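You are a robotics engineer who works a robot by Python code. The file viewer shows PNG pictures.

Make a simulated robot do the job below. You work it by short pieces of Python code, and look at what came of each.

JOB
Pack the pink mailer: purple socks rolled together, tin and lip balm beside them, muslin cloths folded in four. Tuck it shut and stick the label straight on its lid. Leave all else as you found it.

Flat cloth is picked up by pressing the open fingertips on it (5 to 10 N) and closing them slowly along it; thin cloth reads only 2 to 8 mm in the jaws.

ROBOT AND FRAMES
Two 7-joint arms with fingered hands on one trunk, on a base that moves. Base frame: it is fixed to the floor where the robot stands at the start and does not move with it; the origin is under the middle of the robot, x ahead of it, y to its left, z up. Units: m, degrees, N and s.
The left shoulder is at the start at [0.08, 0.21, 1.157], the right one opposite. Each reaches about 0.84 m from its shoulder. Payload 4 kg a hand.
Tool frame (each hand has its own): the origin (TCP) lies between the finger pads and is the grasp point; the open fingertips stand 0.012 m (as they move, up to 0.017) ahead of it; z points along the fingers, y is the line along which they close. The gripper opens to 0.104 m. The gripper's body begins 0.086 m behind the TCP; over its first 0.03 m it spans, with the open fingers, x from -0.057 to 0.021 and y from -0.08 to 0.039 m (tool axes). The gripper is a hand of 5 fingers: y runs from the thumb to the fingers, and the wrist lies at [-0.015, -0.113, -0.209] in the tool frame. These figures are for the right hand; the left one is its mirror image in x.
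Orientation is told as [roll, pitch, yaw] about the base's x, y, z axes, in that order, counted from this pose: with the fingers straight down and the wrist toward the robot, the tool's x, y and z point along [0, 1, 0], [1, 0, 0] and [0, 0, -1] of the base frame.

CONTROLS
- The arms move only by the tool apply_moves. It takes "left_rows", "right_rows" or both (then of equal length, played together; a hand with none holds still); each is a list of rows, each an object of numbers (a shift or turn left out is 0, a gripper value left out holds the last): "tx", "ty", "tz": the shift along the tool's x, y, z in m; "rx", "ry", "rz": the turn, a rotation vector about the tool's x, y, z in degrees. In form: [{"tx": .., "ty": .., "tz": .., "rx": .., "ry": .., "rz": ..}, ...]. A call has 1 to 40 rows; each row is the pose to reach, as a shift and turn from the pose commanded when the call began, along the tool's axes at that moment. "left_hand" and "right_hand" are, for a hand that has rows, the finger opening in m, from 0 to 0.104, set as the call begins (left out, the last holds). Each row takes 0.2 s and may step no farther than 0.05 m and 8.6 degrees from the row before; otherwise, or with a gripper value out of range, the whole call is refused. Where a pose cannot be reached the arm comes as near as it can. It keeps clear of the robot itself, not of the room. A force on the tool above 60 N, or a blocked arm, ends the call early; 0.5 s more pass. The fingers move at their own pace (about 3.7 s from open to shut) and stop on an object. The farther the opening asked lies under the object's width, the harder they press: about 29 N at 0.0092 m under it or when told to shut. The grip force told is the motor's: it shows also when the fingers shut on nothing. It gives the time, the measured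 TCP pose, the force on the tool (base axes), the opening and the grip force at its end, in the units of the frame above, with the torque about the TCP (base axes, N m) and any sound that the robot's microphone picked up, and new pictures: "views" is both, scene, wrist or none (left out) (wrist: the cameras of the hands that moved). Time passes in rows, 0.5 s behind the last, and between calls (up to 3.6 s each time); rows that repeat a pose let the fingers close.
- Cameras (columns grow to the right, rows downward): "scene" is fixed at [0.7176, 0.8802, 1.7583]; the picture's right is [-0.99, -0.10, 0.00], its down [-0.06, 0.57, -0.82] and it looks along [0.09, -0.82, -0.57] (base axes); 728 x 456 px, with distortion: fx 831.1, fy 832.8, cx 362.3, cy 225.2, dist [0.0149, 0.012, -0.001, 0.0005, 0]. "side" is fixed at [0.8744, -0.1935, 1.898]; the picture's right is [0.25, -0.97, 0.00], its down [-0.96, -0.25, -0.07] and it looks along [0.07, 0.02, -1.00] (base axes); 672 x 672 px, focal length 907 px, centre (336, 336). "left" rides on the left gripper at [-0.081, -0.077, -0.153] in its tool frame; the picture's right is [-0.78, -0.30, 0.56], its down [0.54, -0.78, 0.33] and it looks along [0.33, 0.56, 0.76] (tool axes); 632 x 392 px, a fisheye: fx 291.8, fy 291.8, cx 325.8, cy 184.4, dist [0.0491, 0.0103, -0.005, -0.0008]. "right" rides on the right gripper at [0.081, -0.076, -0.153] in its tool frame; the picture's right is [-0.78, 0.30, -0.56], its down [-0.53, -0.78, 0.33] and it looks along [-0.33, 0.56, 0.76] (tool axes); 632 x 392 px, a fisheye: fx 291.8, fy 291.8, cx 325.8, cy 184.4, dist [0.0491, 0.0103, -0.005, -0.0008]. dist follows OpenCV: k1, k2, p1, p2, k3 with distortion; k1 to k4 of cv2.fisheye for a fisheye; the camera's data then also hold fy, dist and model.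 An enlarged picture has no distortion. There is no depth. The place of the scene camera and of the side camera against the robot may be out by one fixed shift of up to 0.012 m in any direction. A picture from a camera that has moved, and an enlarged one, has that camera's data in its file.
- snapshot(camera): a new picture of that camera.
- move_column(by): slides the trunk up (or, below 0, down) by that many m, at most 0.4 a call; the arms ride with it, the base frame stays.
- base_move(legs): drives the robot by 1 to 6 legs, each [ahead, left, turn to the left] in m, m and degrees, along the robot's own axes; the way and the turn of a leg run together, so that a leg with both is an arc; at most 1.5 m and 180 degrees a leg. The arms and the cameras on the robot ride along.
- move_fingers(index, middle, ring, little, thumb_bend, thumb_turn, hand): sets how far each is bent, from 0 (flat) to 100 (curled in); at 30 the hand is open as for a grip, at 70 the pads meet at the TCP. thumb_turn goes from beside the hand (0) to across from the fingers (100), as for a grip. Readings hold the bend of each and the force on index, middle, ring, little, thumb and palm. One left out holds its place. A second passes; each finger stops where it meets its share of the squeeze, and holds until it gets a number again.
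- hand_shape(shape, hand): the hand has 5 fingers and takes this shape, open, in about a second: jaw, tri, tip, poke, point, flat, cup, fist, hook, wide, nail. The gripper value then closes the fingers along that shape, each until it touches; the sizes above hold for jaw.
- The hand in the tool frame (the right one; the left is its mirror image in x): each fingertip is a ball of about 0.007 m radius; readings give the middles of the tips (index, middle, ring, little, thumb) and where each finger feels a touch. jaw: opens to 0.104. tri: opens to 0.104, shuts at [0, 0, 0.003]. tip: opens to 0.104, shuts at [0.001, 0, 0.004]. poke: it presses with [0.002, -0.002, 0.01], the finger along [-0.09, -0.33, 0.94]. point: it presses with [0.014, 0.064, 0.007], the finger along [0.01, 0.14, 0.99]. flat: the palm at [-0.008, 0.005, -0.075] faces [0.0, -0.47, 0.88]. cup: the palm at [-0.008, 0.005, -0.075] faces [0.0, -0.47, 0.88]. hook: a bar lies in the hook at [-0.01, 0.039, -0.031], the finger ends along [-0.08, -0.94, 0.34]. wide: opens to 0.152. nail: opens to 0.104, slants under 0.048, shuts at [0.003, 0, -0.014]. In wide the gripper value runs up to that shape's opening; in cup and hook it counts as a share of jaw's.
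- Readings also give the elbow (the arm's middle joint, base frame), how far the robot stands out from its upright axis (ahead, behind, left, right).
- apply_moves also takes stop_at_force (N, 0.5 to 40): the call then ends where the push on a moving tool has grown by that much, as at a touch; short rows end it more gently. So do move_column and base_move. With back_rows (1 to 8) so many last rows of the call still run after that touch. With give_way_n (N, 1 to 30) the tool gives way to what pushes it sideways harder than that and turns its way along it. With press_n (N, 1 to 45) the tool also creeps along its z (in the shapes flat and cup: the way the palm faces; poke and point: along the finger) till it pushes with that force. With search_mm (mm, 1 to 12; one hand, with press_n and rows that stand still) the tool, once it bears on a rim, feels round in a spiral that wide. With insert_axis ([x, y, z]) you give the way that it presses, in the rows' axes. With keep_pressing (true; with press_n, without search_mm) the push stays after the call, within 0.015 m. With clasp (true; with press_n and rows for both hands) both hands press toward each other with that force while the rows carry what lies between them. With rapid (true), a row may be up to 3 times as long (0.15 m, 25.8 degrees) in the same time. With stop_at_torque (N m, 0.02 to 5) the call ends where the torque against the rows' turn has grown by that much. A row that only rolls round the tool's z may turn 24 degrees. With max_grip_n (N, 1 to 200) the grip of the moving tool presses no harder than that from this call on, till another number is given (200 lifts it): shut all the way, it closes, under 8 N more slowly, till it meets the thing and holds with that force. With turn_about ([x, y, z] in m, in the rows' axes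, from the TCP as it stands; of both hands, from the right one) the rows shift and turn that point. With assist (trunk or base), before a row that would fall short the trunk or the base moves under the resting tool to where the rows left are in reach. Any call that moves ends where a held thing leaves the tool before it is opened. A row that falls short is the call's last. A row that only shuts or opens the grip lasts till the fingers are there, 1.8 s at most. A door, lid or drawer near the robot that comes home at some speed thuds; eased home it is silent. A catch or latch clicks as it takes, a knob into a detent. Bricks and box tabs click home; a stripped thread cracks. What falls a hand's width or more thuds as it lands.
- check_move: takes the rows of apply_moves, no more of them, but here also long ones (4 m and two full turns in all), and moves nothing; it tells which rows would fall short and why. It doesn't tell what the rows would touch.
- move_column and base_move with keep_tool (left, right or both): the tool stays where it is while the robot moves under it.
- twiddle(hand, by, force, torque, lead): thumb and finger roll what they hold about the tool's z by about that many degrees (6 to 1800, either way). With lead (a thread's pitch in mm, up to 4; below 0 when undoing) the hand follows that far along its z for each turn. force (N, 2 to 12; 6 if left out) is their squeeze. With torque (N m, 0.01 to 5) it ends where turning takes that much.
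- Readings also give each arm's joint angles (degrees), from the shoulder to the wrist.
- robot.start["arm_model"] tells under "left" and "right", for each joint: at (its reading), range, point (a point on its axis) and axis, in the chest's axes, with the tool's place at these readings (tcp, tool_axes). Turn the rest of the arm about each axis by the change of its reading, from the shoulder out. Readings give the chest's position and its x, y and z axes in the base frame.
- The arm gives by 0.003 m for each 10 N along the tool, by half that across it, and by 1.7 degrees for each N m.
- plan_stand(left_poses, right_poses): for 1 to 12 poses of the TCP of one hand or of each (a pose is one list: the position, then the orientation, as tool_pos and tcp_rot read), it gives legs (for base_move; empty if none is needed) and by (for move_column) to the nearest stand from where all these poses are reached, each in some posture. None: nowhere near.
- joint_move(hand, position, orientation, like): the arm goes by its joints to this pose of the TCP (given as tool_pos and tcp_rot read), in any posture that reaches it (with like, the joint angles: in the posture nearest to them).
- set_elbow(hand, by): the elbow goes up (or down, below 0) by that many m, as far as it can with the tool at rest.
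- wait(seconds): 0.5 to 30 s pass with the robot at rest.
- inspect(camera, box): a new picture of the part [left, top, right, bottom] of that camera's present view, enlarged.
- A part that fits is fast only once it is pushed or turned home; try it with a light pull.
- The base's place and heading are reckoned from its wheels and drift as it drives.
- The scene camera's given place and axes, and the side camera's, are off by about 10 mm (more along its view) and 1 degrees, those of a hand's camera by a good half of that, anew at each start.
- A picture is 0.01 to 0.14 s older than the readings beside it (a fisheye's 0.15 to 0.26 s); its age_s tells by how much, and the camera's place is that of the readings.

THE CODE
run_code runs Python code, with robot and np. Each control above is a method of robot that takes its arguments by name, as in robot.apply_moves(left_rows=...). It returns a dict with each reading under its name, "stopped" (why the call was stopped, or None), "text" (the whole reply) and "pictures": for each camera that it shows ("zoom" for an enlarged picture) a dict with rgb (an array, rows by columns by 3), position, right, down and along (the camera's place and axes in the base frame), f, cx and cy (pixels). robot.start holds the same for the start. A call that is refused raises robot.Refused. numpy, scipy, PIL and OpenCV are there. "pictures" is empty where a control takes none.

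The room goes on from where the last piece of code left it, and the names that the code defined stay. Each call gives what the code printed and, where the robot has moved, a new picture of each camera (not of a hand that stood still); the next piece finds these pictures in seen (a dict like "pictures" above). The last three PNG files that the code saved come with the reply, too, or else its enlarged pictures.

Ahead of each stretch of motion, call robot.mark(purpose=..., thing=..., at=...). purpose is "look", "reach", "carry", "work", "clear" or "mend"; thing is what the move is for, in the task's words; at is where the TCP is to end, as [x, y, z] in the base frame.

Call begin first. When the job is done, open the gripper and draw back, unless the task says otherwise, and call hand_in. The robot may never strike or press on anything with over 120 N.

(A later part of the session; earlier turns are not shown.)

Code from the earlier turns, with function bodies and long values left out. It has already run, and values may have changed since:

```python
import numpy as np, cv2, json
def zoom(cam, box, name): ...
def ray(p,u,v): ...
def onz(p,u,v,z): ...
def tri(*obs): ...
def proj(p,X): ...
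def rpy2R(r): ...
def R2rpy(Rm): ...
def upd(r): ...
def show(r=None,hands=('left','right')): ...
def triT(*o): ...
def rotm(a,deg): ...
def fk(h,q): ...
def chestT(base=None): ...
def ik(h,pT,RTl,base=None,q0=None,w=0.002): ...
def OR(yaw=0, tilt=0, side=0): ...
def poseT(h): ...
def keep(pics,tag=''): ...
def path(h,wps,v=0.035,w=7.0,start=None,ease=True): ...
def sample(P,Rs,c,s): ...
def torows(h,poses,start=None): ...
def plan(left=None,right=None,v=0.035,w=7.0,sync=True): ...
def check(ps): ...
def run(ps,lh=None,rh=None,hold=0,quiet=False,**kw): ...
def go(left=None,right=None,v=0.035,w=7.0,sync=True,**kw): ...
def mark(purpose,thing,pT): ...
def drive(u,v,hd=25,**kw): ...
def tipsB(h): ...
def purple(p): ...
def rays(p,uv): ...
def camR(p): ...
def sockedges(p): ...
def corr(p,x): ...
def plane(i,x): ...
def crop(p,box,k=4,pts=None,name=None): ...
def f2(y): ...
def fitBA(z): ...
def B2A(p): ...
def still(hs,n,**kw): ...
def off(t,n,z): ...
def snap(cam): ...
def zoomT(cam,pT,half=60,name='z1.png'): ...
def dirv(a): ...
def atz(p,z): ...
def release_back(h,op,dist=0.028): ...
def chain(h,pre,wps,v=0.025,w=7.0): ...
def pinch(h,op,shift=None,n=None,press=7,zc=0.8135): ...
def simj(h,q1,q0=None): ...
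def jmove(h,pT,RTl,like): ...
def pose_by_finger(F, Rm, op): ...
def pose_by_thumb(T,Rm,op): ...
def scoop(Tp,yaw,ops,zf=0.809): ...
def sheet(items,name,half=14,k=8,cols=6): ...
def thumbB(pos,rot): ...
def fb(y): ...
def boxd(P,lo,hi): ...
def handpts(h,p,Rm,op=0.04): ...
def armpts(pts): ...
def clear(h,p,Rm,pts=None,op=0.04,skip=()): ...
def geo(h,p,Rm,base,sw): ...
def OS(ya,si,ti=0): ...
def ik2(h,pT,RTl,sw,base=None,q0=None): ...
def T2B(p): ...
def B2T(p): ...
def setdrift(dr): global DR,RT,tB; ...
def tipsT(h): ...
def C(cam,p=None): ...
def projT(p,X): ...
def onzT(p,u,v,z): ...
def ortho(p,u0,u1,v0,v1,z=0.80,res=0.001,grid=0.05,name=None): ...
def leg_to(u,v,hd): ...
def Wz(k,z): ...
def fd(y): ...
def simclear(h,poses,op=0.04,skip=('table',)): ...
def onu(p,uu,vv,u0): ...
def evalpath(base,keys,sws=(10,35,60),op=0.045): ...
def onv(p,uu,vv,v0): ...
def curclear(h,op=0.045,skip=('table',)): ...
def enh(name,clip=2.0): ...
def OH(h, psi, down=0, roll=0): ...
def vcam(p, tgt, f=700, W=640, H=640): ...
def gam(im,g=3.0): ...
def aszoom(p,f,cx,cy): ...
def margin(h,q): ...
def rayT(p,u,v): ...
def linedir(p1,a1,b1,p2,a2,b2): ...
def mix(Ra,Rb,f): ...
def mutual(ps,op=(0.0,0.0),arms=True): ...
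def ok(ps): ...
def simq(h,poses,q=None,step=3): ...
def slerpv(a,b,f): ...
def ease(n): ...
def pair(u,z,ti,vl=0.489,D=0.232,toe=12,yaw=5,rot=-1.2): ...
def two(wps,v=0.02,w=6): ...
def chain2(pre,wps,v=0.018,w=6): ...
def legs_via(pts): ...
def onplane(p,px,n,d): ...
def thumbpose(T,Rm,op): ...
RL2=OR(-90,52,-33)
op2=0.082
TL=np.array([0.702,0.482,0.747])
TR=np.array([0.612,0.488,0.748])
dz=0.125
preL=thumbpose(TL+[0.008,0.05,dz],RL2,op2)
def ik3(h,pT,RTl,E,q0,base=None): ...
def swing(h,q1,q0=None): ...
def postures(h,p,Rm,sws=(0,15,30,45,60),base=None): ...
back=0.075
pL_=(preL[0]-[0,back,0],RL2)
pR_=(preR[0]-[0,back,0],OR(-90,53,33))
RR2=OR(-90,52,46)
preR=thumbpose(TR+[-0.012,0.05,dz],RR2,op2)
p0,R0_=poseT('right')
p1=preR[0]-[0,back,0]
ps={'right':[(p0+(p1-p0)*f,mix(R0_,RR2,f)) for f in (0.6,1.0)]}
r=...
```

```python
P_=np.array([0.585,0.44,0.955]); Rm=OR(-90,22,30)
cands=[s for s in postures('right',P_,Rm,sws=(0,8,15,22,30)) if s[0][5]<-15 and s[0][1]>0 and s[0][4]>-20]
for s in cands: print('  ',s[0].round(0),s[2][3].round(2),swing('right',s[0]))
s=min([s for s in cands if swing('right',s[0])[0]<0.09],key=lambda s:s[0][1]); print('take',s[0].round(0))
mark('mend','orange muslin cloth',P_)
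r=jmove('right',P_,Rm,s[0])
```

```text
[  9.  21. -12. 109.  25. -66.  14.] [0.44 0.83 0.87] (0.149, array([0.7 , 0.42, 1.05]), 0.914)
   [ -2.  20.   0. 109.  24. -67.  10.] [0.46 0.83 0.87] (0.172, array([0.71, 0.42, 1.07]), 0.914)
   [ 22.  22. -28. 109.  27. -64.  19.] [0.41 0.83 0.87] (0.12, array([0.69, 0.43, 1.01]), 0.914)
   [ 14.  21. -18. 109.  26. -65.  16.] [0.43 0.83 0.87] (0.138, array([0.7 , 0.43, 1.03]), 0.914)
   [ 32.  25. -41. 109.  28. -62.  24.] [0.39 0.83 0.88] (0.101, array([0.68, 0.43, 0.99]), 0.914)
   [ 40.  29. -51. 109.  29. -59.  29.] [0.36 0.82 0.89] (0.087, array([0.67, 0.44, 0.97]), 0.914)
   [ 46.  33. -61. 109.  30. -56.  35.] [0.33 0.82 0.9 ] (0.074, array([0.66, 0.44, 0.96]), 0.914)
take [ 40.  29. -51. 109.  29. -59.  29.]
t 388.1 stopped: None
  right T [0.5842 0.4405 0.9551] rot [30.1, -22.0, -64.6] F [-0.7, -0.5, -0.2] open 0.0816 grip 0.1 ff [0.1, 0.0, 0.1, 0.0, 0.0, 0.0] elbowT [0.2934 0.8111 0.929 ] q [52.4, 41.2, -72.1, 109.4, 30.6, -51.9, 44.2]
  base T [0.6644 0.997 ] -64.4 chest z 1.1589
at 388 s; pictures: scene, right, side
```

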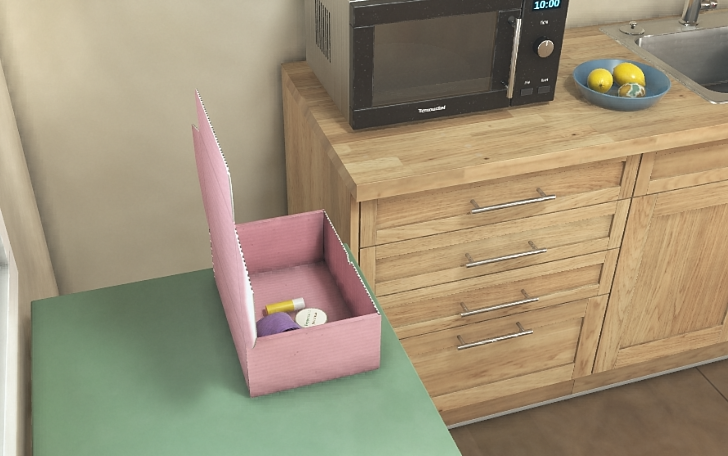

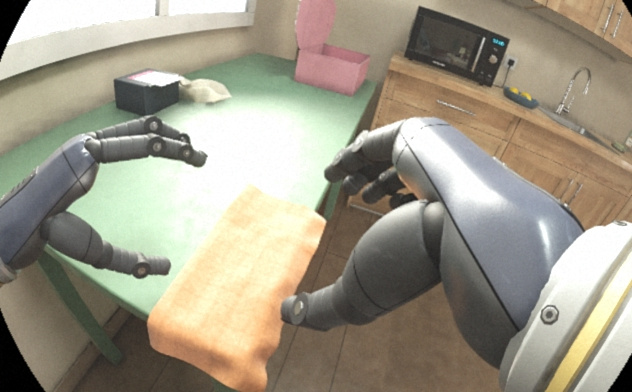

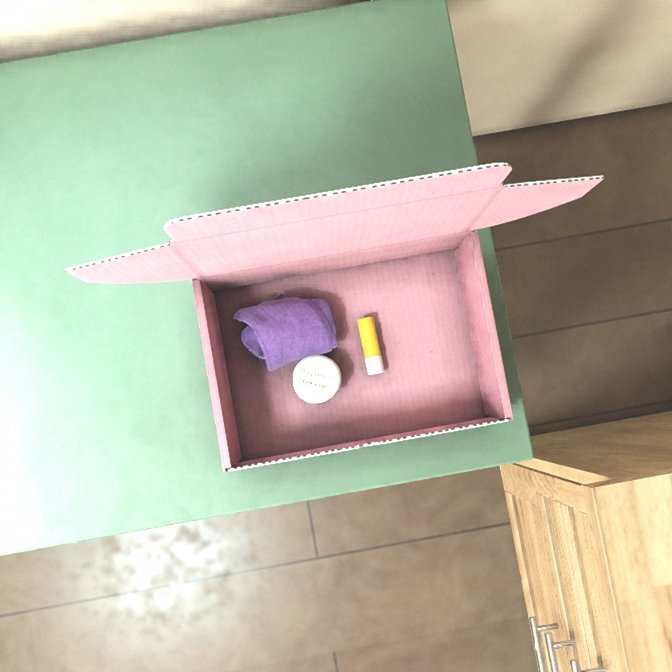

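```python
mark('reach','orange muslin cloth',np.array([0.655,0.50,0.80]))
r=upd(robot.base_move(legs=[[-0.078,0,0]])); show(r)
print(tipsT('left').round(3) if hasattr(tipsT('left'),'round') else tipsT('left'))
if tipsT('left')[4][1]>0.522:
    r=upd(robot.move_column(by=-0.118)); show(r)
    RR2=OR(-90,50,40)
    preR=thumbpose(TR+[-0.012,0.05,0.003],RR2,op2); insR=thumbpose(TR,RR2,op2)
    preL=thumbpose(TL+[0.008,0.045,0.003],RL2,op2); insL=thumbpose(TL,RL2,op2)
    ps=plan(left=[preL,insL],right=[(preR[0]+[0,0.0,0.0],RR2),insR],v=0.015,w=6); print(ok(ps),min(mutual(ps,(op2,op2))),simq('right',ps['right'])[-1])
    zlA=zoomT('left',np.array([0.655,0.49,0.78]),110,'z1.png')
    zrA=zoomT('right',np.array([0.655,0.49,0.78]),110,'z2.png')
```

```text
t 389.8 stopped: None
  left T [0.711  0.507  0.9114] rot [-32.9, -51.9, -64.6] F [-2.0, 4.0, -0.9] open 0.0813 grip 0.0 ff [0.0, 0.1, 0.0, 0.1, 0.1, 0.1] elbowT [0.886  1.0001 0.858 ] q [21.7, 3.4, -31.4, 96.3, 73.3, -16.9, -50.1]
  right T [0.5837 0.5188 0.9544] rot [30.1, -22.0, -64.6] F [-0.8, -0.1, -0.2] open 0.0816 grip 0.0 ff [0.0, 0.1, 0.0, 0.0, 0.0, 0.1] elbowT [0.2929 0.8899 0.929 ] q [52.3, 41.2, -72.1, 109.2, 30.6, -51.8, 44.1]
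  base T [0.6687 1.0741] -64.3 chest z 1.1589
[[0.704 0.477 0.949]
 [0.719 0.47  0.943]
 [0.734 0.466 0.94 ]
 [0.755 0.469 0.944]
 [0.71  0.535 0.871]]
t 391.8 stopped: None
  left T [0.711  0.5079 0.7945] rot [-33.0, -52.0, -64.6] F [-1.2, 5.0, -0.3] open 0.0813 grip 0.1 ff [0.0, 0.0, 0.1, 0.0, 0.0, 0.0] elbowT [0.886  1.0001 0.74  ] q [21.3, 3.4, -31.0, 96.5, 73.3, -17.0, -50.1]
  right T [0.5843 0.5196 0.8375] rot [30.1, -22.1, -64.6] F [-0.7, 0.2, 1.6] open 0.0816 grip 0.0 ff [0.0, 0.0, 0.0, 0.0, 0.0, 0.0] elbowT [0.2924 0.889  0.812 ] q [52.3, 41.3, -72.1, 109.4, 30.5, -51.8, 44.3]
  base T [0.6687 1.074 ] -64.3 chest z 1.0409
True (0.063, 0, 0) [53, 37, -86, 82, 32, 8, 30]
at 392 s; pictures: scene, right, left, side, z1.png, z2.png
```

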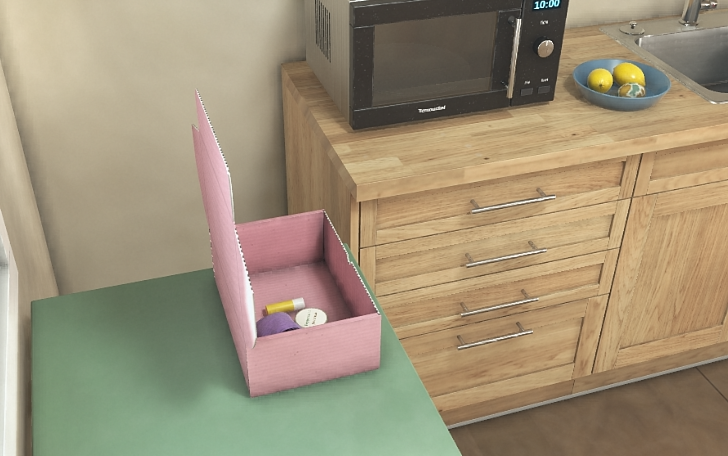

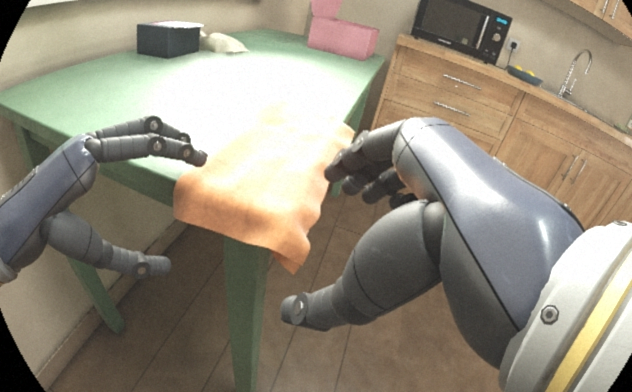

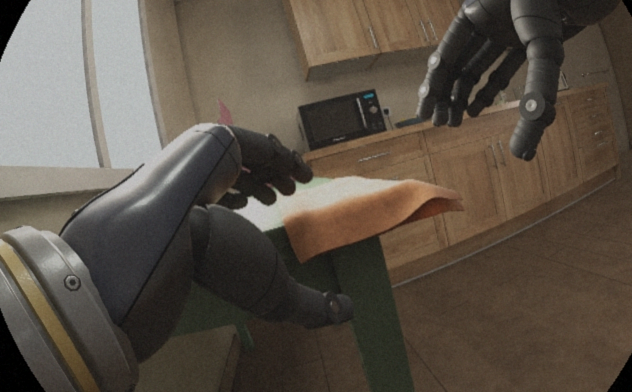

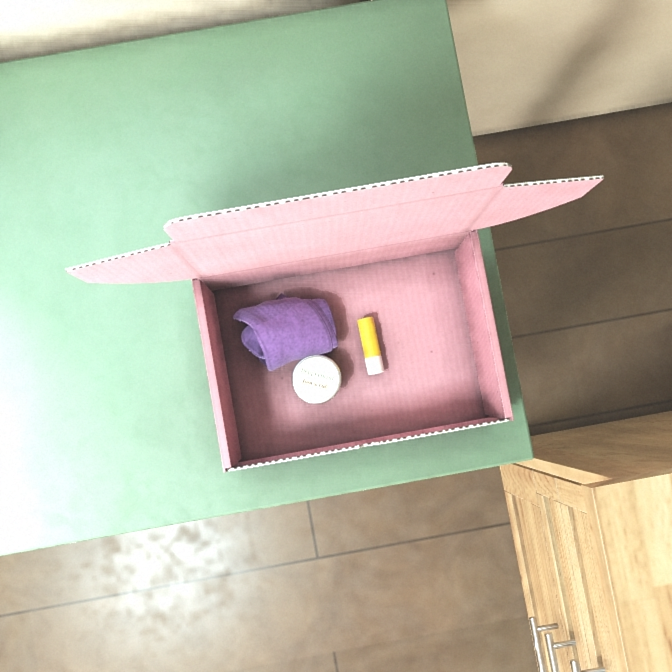

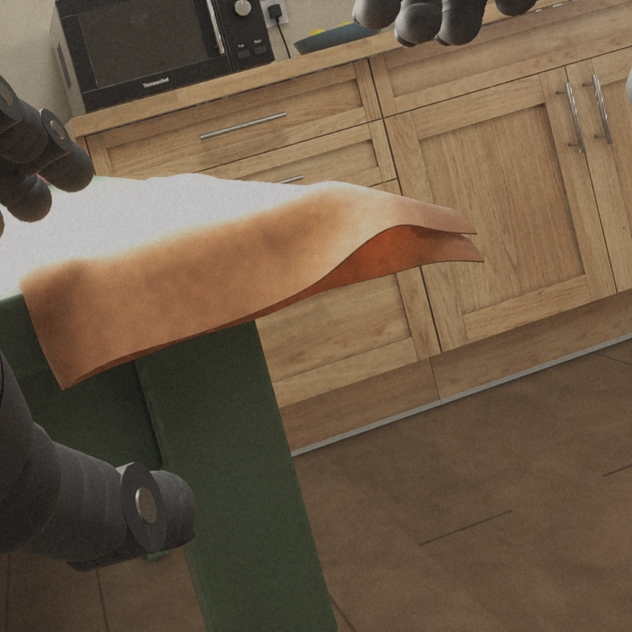

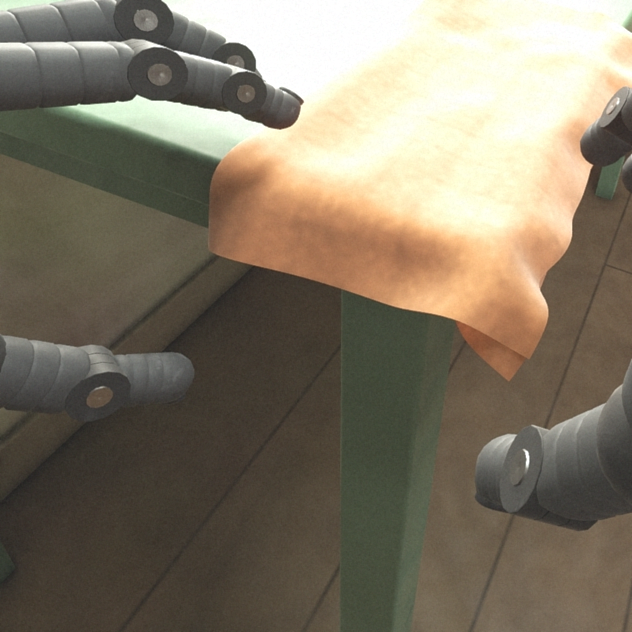

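```python
print('top corner',triT((zlA,476,234),(zrA,529,358))); print('low corner',triT((zlA,484,262),(zrA,510,380)))
print('fold corner',triT((zlA,63,390),(zrA,211,252)))
print('table edge',onzT(zrA,215,160,0.8),onzT(zrA,20,108,0.8))
r=upd(robot.set_elbow(hand='right',by=-0.06)); show(r,['right'])
```

```text
top corner (array([0.5913, 0.4971, 0.7794]), [0.0013, 0.0013])
low corner (array([0.5951, 0.5033, 0.7725]), [0.0012, 0.0012])
fold corner (array([0.7236, 0.4911, 0.7699]), [0.0027, 0.0027])
table edge [0.7286 0.4763 0.8   ] [0.8055 0.4838 0.8   ]
t 393.5 stopped: None
  right T [0.5837 0.5193 0.8365] rot [30.0, -21.9, -64.6] F [-1.3, -0.7, 0.7] open 0.0816 grip 0.3 ff [0.1, 0.0, 0.0, 0.1, 0.1, 0.0] elbowT [0.4154 0.9085 0.756 ] q [20.8, 21.6, -26.5, 109.2, 26.6, -64.1, 18.1]
  base T [0.6687 1.074 ] -64.3 chest z 1.0409
at 394 s; pictures: scene, side
```

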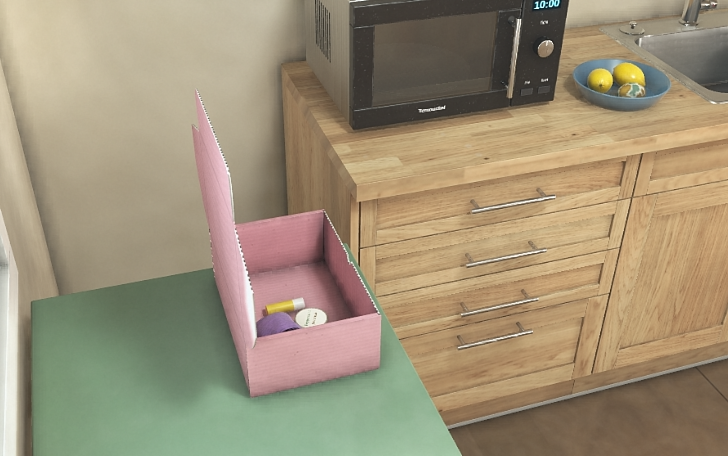

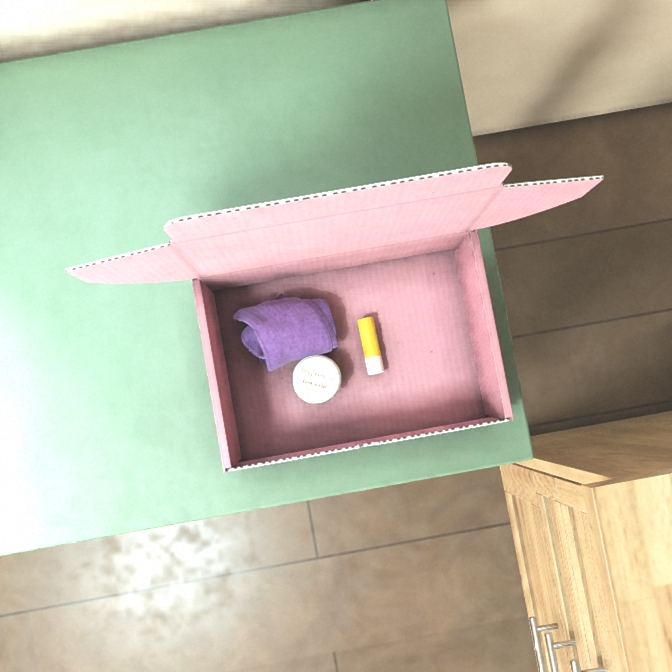

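```python
RR2=OR(-90,50,38); RL2=OR(-90,52,-33)
TLs=[[0.708,0.522,0.750],[0.703,0.478,0.749],[0.703,0.491,0.766],[0.703,0.497,0.785],[0.703,0.498,0.801]]
TRs=[[0.600,0.532,0.753],[0.612,0.484,0.751],[0.610,0.492,0.768],[0.608,0.497,0.786],[0.607,0.498,0.801]]
W_=[(thumbpose(a,RL2,op2),thumbpose(b,RR2,op2)) for a,b in zip(TLs,TRs)]
ps=two(W_[:2],v=0.014,w=6)
ps=chain2(ps,W_[2:],v=0.009)
print(len(ps['left']),min(mutual(ps,(op2,op2))),simq('right',ps['right'])[-1])
if ok(ps):
    r=run(ps,stop_at_force=12)
    zlA=zoomT('left',np.array([0.655,0.50,0.81]),110,'z1.png')
    zrA=zoomT('right',np.array([0.655,0.50,0.81]),110,'z2.png')
```

```text
18 (0.064, 0, 0) [22, 16, -28, 93, 68, -25, -33]
t 400.3 stopped: None
  left T [0.7053 0.4694 0.8418] rot [-33.0, -51.9, -64.6] F [-0.7, 3.2, 0.1] open 0.0813 grip 0.0 ff [0.0, 0.1, 0.0, 0.0, 0.0, 0.0] elbowT [0.8945 0.9453 0.745 ] q [11.3, 13.9, -23.3, 95.2, 48.3, -19.0, -20.5]
  right T [0.6059 0.4686 0.8403] rot [38.1, -50.1, -64.9] F [-1.9, -0.5, 1.0] open 0.0816 grip 0.0 ff [0.0, 0.1, 0.0, 0.0, 0.1, 0.0] elbowT [0.4236 0.94   0.747 ] q [23.1, 15.2, -29.4, 93.9, 67.1, -25.0, -32.3]
  base T [0.6687 1.074 ] -64.3 chest z 1.0409
    ["left joints allow a turn about the tool's z of: [0.0, 0.0]", "right joints allow a turn about the tool's z of: [0.0, -190.0]"]
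at 400 s; pictures: scene, right, left, side, z1.png, z2.png
```

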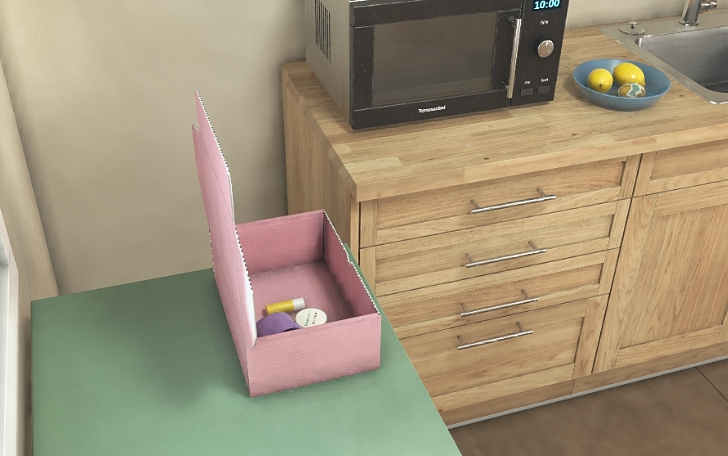

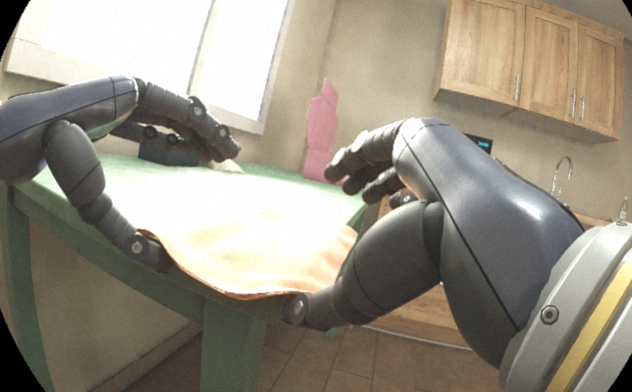

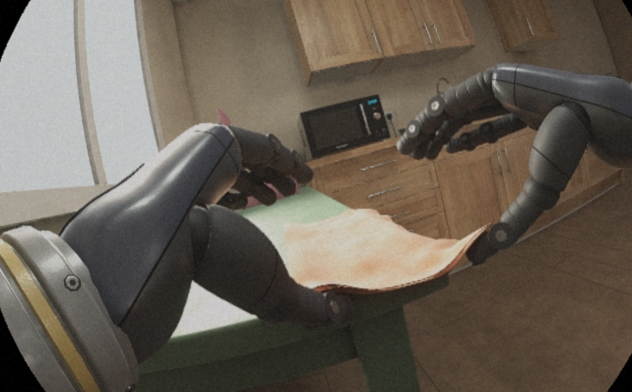

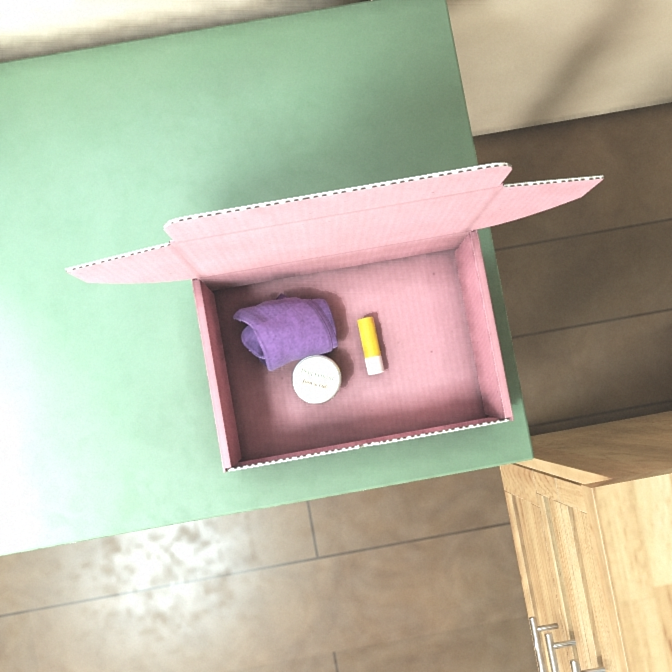

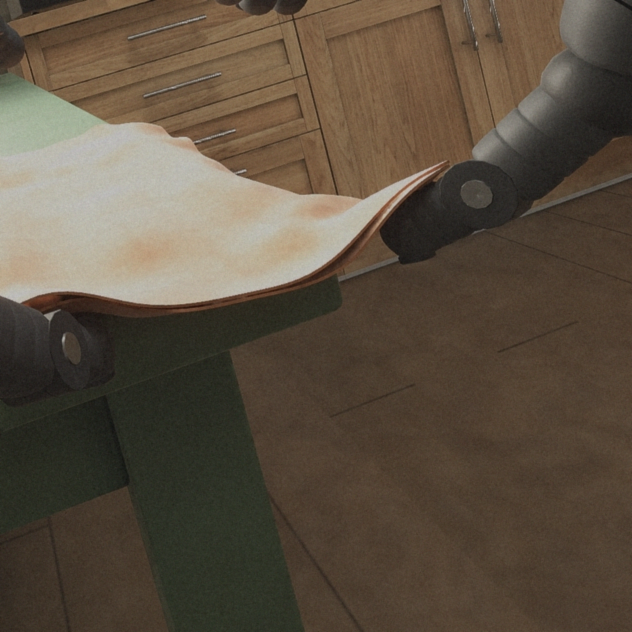

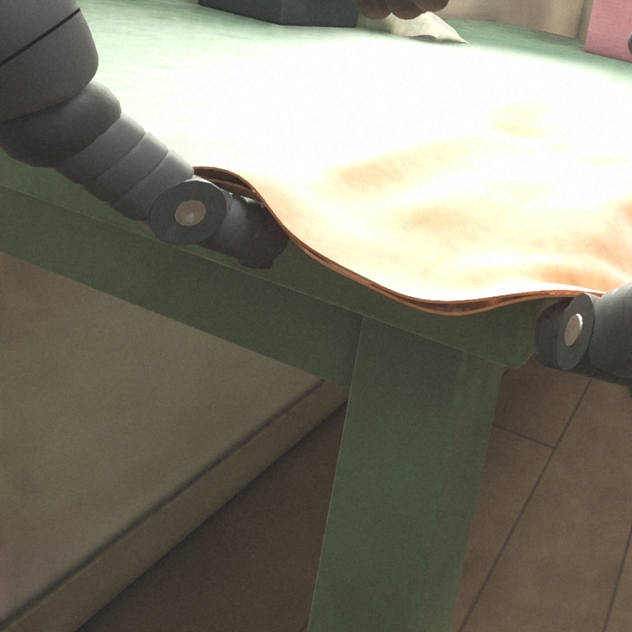

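```python
print(tipsT('left')[4],tipsT('right')[4])
for uu,lp,rp in [(0.703,(60,295),(255,200)),(0.66,(200,308),(400,297)),(0.612,(370,232),(560,295))]:
    print(uu,onplane(zlA,lp,np.array([1.,0,0]),uu),onplane(zrA,rp,np.array([1.,0,0]),uu))
print('corner by left cam at z',onzT(zlA,447,163,0.818),onzT(zlA,447,163,0.822), 'fold corner by right',onzT(zrA,197,170,0.812),onzT(zrA,197,170,0.816))
for v_ in (0.50,0.51,0.52):
    pts=np.array([[u_,v_,0.812] for u_ in (0.60,0.61,0.70,0.72)])
    print(v_,projT(zlA,pts).round(0).tolist(),projT(zrA,pts).round(0).tolist())
```

```text
[0.7045 0.4978 0.8015] [0.608  0.4986 0.8007]
0.703 [0.703  0.4243 0.7841] [0.703  0.4992 0.8111]
0.66 [0.66   0.4534 0.7766] [0.66   0.4831 0.787 ]
0.612 [0.612  0.4847 0.798 ] [0.612  0.4742 0.799 ]
corner by left cam at z [0.5956 0.5017 0.818 ] [0.6027 0.5108 0.822 ] fold corner by right [0.73   0.4943 0.812 ] [0.7217 0.5022 0.816 ]
0.5 [[433.0, 187.0], [401.0, 198.0], [92.0, 305.0], [17.0, 332.0]] [[581.0, 303.0], [545.0, 292.0], [262.0, 200.0], [206.0, 183.0]]
0.51 [[462.0, 196.0], [429.0, 208.0], [101.0, 323.0], [21.0, 351.0]] [[569.0, 321.0], [531.0, 309.0], [232.0, 210.0], [174.0, 191.0]]
0.52 [[495.0, 205.0], [459.0, 218.0], [111.0, 342.0], [26.0, 373.0]] [[555.0, 341.0], [515.0, 328.0], [199.0, 221.0], [138.0, 200.0]]
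at 400 s; pictures: none, as the robot has not moved
```

```python
W_=[(thumbpose([0.7035,v_,z_],RL2,op2),thumbpose([0.609,v_,z_],RR2,op2)) for v_,z_ in [(0.490,0.8055),(0.482,0.8105)]]
ps=two(W_,v=0.006)
if ok(ps):
    r=run(ps)
    zlA=zoomT('left',np.array([0.655,0.49,0.815]),100,'z1.png')
    zrA=zoomT('right',np.array([0.655,0.49,0.815]),100,'z2.png')
    print(tipsT('left')[4],tipsT('right')[4])
```

```text
t 402.1 stopped: None
  left T [0.704  0.4538 0.8502] rot [-32.9, -51.9, -65.2] F [-0.4, 4.0, -1.0] open 0.0815 grip 0.1 ff [0.0, 0.1, 0.0, 0.0, 0.1, 0.0] elbowT [0.8977 0.9261 0.75  ] q [10.5, 17.6, -22.8, 92.7, 48.1, -19.8, -18.8]
  right T [0.6063 0.4518 0.8498] rot [38.1, -50.1, -65.0] F [-1.3, -0.3, 1.2] open 0.0816 grip 0.0 ff [0.0, 0.1, 0.0, 0.1, 0.0, 0.0] elbowT [0.4178 0.9206 0.752 ] q [21.6, 19.1, -28.9, 91.4, 65.5, -24.5, -28.8]
  base T [0.6687 1.074 ] -64.3 chest z 1.0409
    ["left joints allow a turn about the tool's z of: [0.0, 0.0]", "right joints allow a turn about the tool's z of: [0.0, -180.0]"]
[0.7035 0.4822 0.8099] [0.6085 0.4817 0.8102]
at 402 s; pictures: scene, right, left, side, z1.png, z2.png
```

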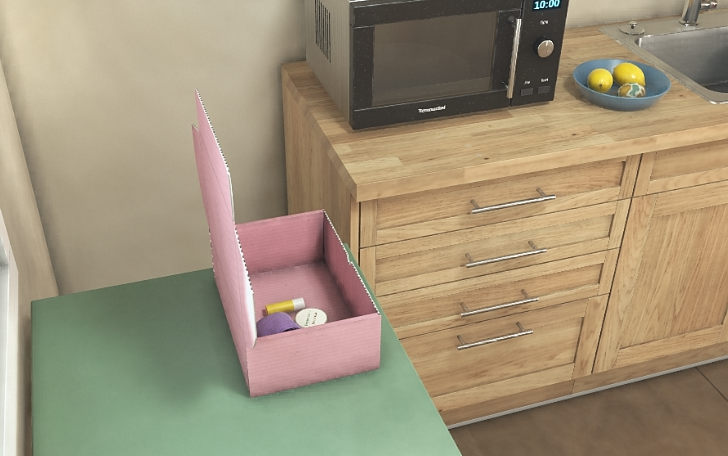

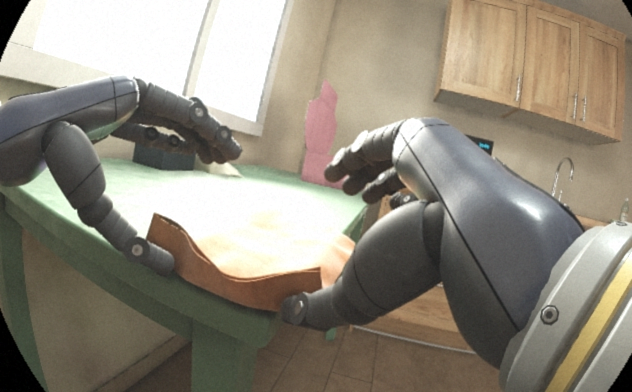

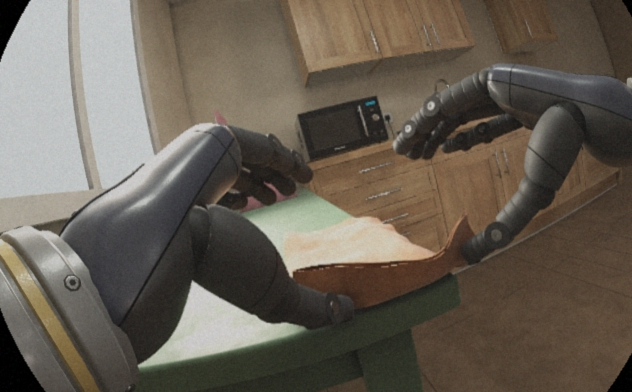

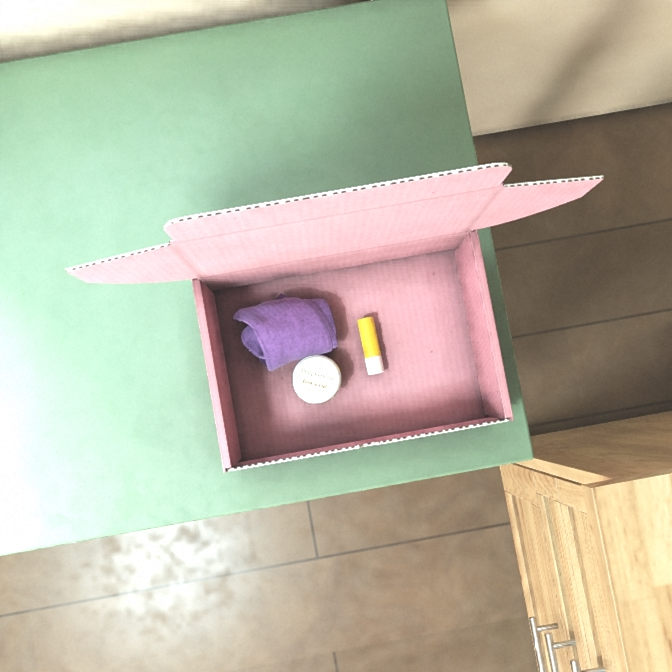

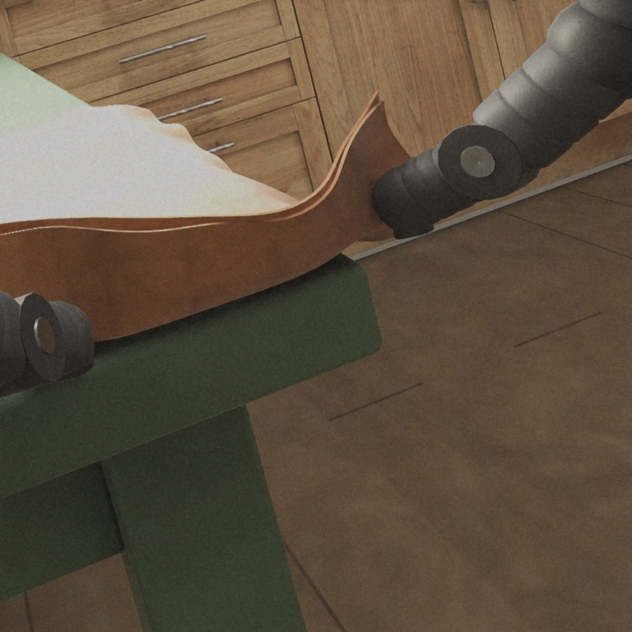

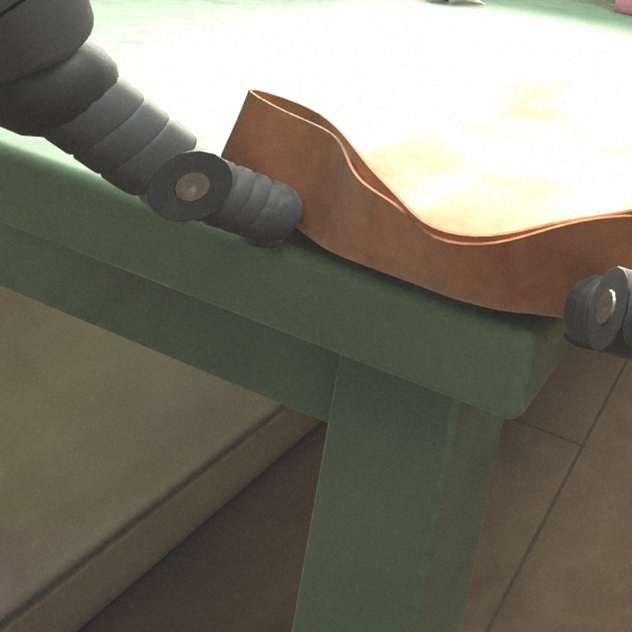

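```python
pl=snap('left'); pr=snap('right')
print('free corners',triT((zlA,378,93),(pr,321,268))); print('fold corner',triT((zrA,251,91),(pl,293,272)))
print('mid top',triT((zlA,290,212),(zrA,560,230)),triT((zlA,130,228),(zrA,440,238)))
print('base line',onzT(zrA,300,232,0.801),onzT(zrA,480,305,0.801),onzT(zlA,100,340,0.801),onzT(zlA,340,255,0.801))
```

```text
free corners (array([0.5967, 0.4619, 0.8333]), [0.0, 0.0])
fold corner (array([0.7241, 0.4679, 0.8345]), [0.0, 0.0])
mid top (array([0.6264, 0.4509, 0.8087]), [0.0045, 0.0045]) (array([0.6688, 0.4397, 0.802 ]), [0.0077, 0.0077])
base line [0.6945 0.4741 0.801 ] [0.6344 0.4788 0.801 ] [0.6935 0.4758 0.801 ] [0.6277 0.477  0.801 ]
at 402 s; pictures: none, as the robot has not moved
```

```python
RL3=OR(-90,25,-27); RR3=OR(-90,25,27); op3=0.036
TL0=tipsT('left')[4]; TR0=tipsT('right')[4]
TL1=np.array([0.703,0.484,0.8135]); TR1=np.array([0.612,0.482,0.8135])
n=9; L_,R_=[],[]
for i,f in enumerate(ease(n)):
    o=op2+(op3-op2)*min(1,(i+1)/8.2)
    L_.append(thumbpose(TL0+(TL1-TL0)*f,mix(RL2,RL3,f),o)); R_.append(thumbpose(TR0+(TR1-TR0)*f,mix(RR2,RR3,f),o))
ps={'left':L_,'right':R_}; print(min(mutual(ps,(0.05,0.05))))
if ok(ps):
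    r=run(ps,lh=op3,rh=op3)
    zlA=zoomT('left',np.array([0.655,0.47,0.82]),110,'z1.png')
    zrA=zoomT('right',np.array([0.655,0.47,0.82]),110,'z2.png')
    print(tipsT('left').round(3),tipsT('right').round(3))
```

```text
(0.034, 14, 14)
t 404.3 stopped: None
  left T [0.7052 0.4616 0.8271] rot [-27.2, -25.1, -64.6] F [-1.4, 3.3, 0.8] open 0.036 grip 0.0 ff [0.0, 0.0, 0.1, 0.0, 0.0, 0.1] elbowT [0.8792 0.8773 0.765 ] q [-0.9, 27.2, -12.4, 95.8, 15.5, -55.5, 18.5]
  right T [0.6103 0.4597 0.8269] rot [26.8, -25.1, -64.8] F [-0.2, -0.8, 0.7] open 0.0356 grip 0.1 ff [0.0, 0.0, 0.0, 0.0, 0.1, 0.0] elbowT [0.4252 0.873  0.768 ] q [11.2, 28.0, -23.9, 96.7, 19.2, -55.0, 20.5]
  base T [0.6687 1.074 ] -64.3 chest z 1.041
    ["left joints allow a turn about the tool's z of: [190.0, -190.0]", "right joints allow a turn about the tool's z of: [190.0, -190.0]"]
[[0.698 0.438 0.837]
 [0.713 0.435 0.83 ]
 [0.731 0.433 0.826]
 [0.75  0.434 0.83 ]
 [0.703 0.484 0.814]] [[0.617 0.436 0.837]
 [0.602 0.433 0.83 ]
 [0.586 0.43  0.826]
 [0.567 0.432 0.83 ]
 [0.611 0.482 0.814]]
at 404 s; pictures: scene, right, left, side, z1.png, z2.png
```

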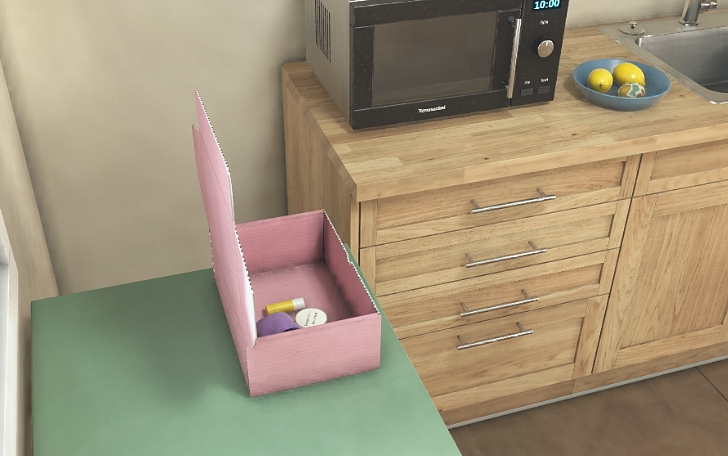

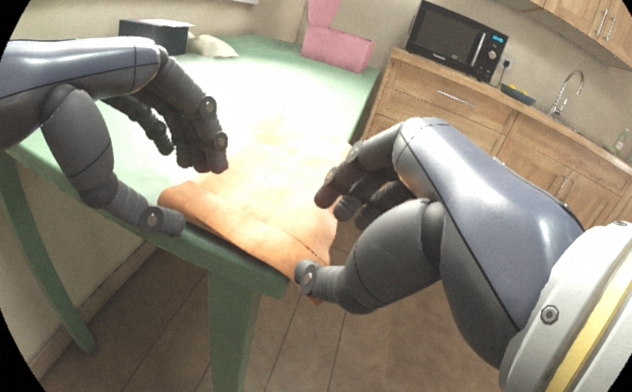

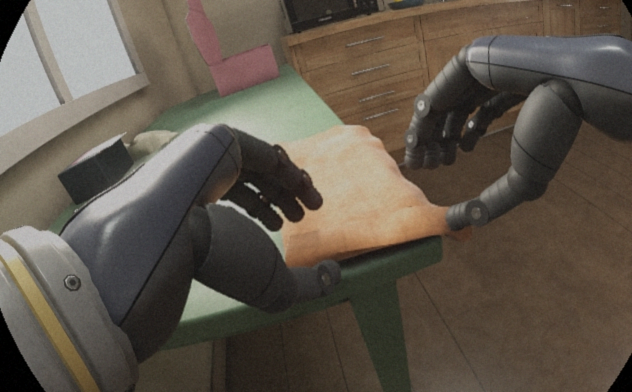

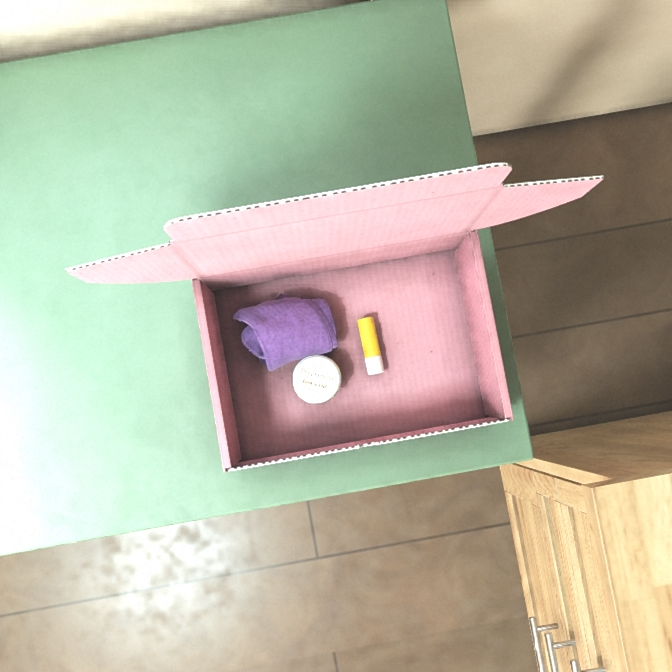

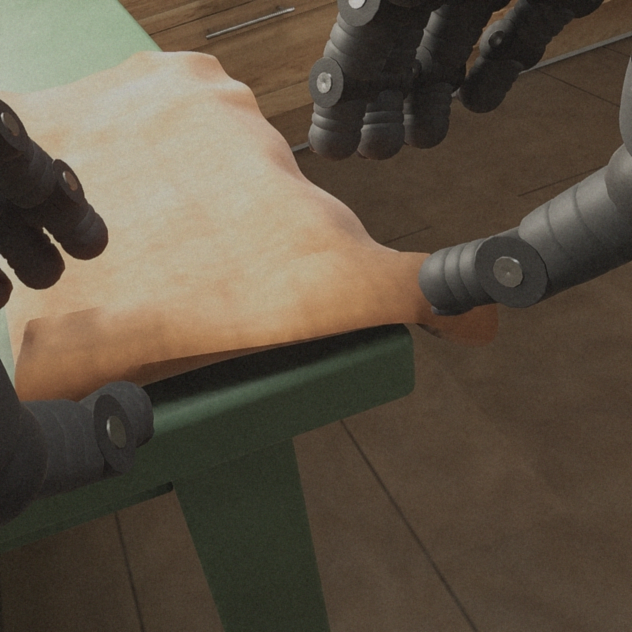

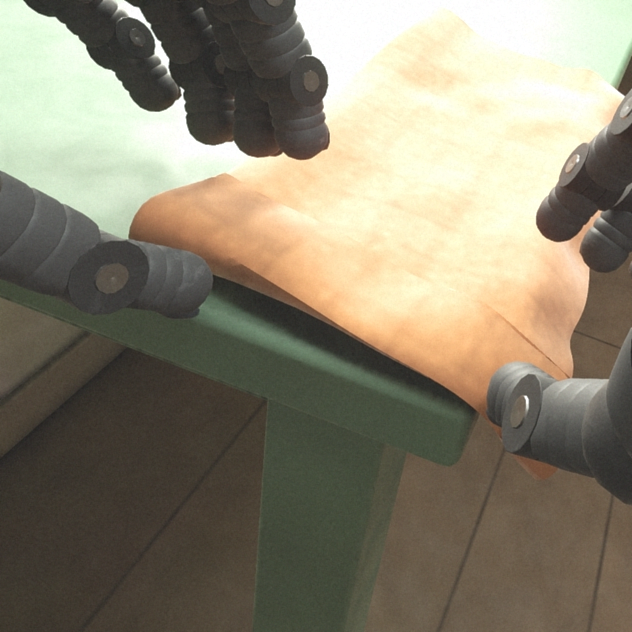

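```python
z1=zoomT('right',np.array([0.705,0.455,0.808]),45,'z1.png')
z2=zoomT('left',np.array([0.61,0.455,0.805]),45,'z2.png')
z3=zoomT('right',np.array([0.61,0.45,0.805]),45,'z3.png')
print('hem end (fold side)',triT((zrA,222,175),(zlA,28,320)))
print('hem edge',onzT(zrA,480,303,0.806),onzT(zrA,568,375,0.80),onzT(zrA,320,222,0.807),onzT(zlA,95,309,0.808))
print('roll',onzT(zrA,133,222,0.806),onzT(zrA,330,325,0.808),onzT(zrA,470,402,0.805),onzT(zlA,200,357,0.808),onzT(zlA,400,323,0.806))
```

```text
hem end (fold side) (array([0.7254, 0.427 , 0.8041]), [0.0005, 0.0005])
hem edge [0.6277 0.4451 0.806 ] [0.5954 0.4546 0.8   ] [0.6853 0.4365 0.807 ] [0.7035 0.4369 0.808 ]
roll [0.7285 0.4633 0.806 ] [0.6611 0.4755 0.808 ] [0.6187 0.4806 0.805 ] [0.6802 0.4708 0.808 ] [0.628  0.4818 0.806 ]
at 404 s; pictures: z1.png, z2.png, z3.png
```

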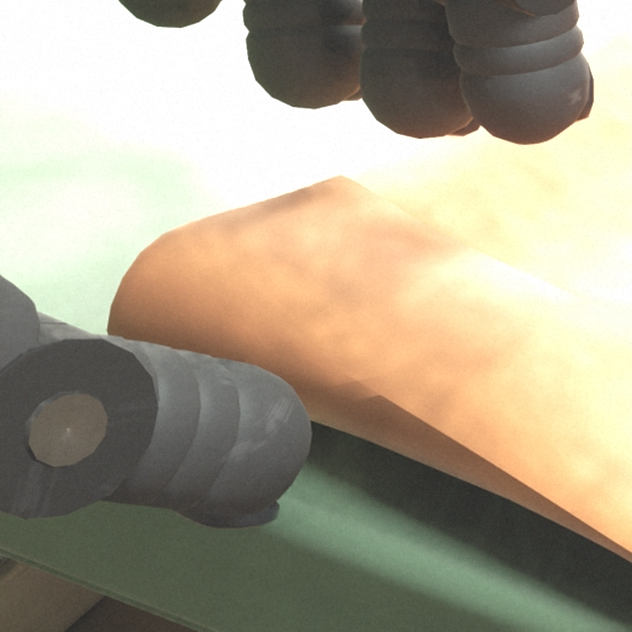

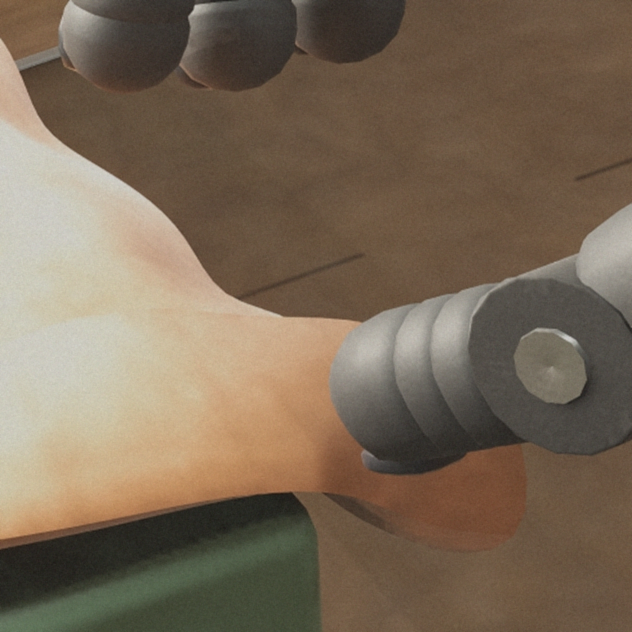

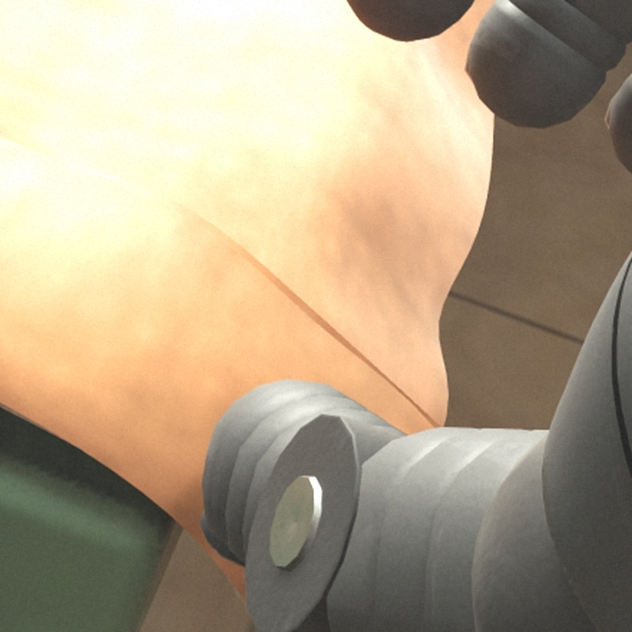

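```python
RLs=OR(-90,25,-29); RRs=OR(-90,25,29); ops=0.052
def tippose(h,k,P,Rm,op):
    sx=1 if h=='right' else -1; y=op/2+0.007
    loc=[(0.006*sx,y,0.004),(-0.011*sx,y,0.004),(-0.028*sx,y,0.0)][k]
    return np.array(P)-Rm@np.array(loc),Rm
A0=tippose('left',1,[0.705,0.437,0.8128],RLs,ops); B0=tippose('right',0,[0.625,0.451,0.8115],RRs,ops)
for h,(p,Rm) in(('left',A0),('right',B0)): print(h,p,handpts(h,p,Rm,ops)[0][:5].round(3).tolist())
sh=lambda P,d:(P[0]+np.array(d),P[1])
ps=two([(sh(A0,[0,0.002,0.014]),sh(B0,[0,0.0,0.014])),(A0,B0)],v=0.006)
ps=chain2(ps,[(sh(A0,[0,0.042,0]),sh(B0,[0,0.036,0])),(sh(A0,[0,0.075,0.002]),sh(B0,[0,0.066,0.002]))],v=0.008)
print(len(ps['left']),min(mutual(ps,(ops,ops))))
if ok(ps):
    mark('mend','orange muslin cloth',ps['right'][-1][0])
    r=run(ps,lh=ops,rh=ops)
    zlA=zoomT('left',np.array([0.655,0.48,0.79]),110,'z1.png')
    zrA=zoomT('right',np.array([0.655,0.48,0.79]),110,'z2.png')
```

```text
left [0.6973 0.4706 0.8069] [[0.69, 0.44, 0.82], [0.705, 0.437, 0.813], [0.722, 0.435, 0.809], [0.742, 0.437, 0.813], [0.696, 0.499, 0.791]]
right [0.6178 0.4812 0.7981] [[0.625, 0.451, 0.812], [0.61, 0.448, 0.804], [0.593, 0.446, 0.8], [0.573, 0.448, 0.804], [0.619, 0.51, 0.782]]
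19 (0.033, 14, 14)
t 408.4 stopped: None
  left T [0.6967 0.5459 0.8085] rot [-28.9, -24.9, -64.8] F [-0.6, 2.8, 1.4] open 0.0503 grip 0.0 ff [0.1, 0.0, 0.0, 0.1, 0.1, 0.0] elbowT [0.8804 0.9574 0.743 ] q [-1.9, 11.3, -13.4, 111.5, 12.5, -55.3, 19.6]
  right T [0.6177 0.5478 0.8002] rot [28.8, -24.8, -64.6] F [-1.2, -1.5, 0.6] open 0.0503 grip 0.1 ff [0.1, 0.1, 0.0, 0.0, 0.0, 0.1] elbowT [0.4409 0.965  0.742 ] q [12.9, 9.4, -24.6, 112.4, 16.7, -54.3, 17.0]
  base T [0.6687 1.074 ] -64.3 chest z 1.041
    ["left joints allow a turn about the tool's z of: [220.0, -220.0]", "right joints allow a turn about the tool's z of: [90.0, -220.0]"]
at 408 s; pictures: scene, right, left, side, z1.png, z2.png
```

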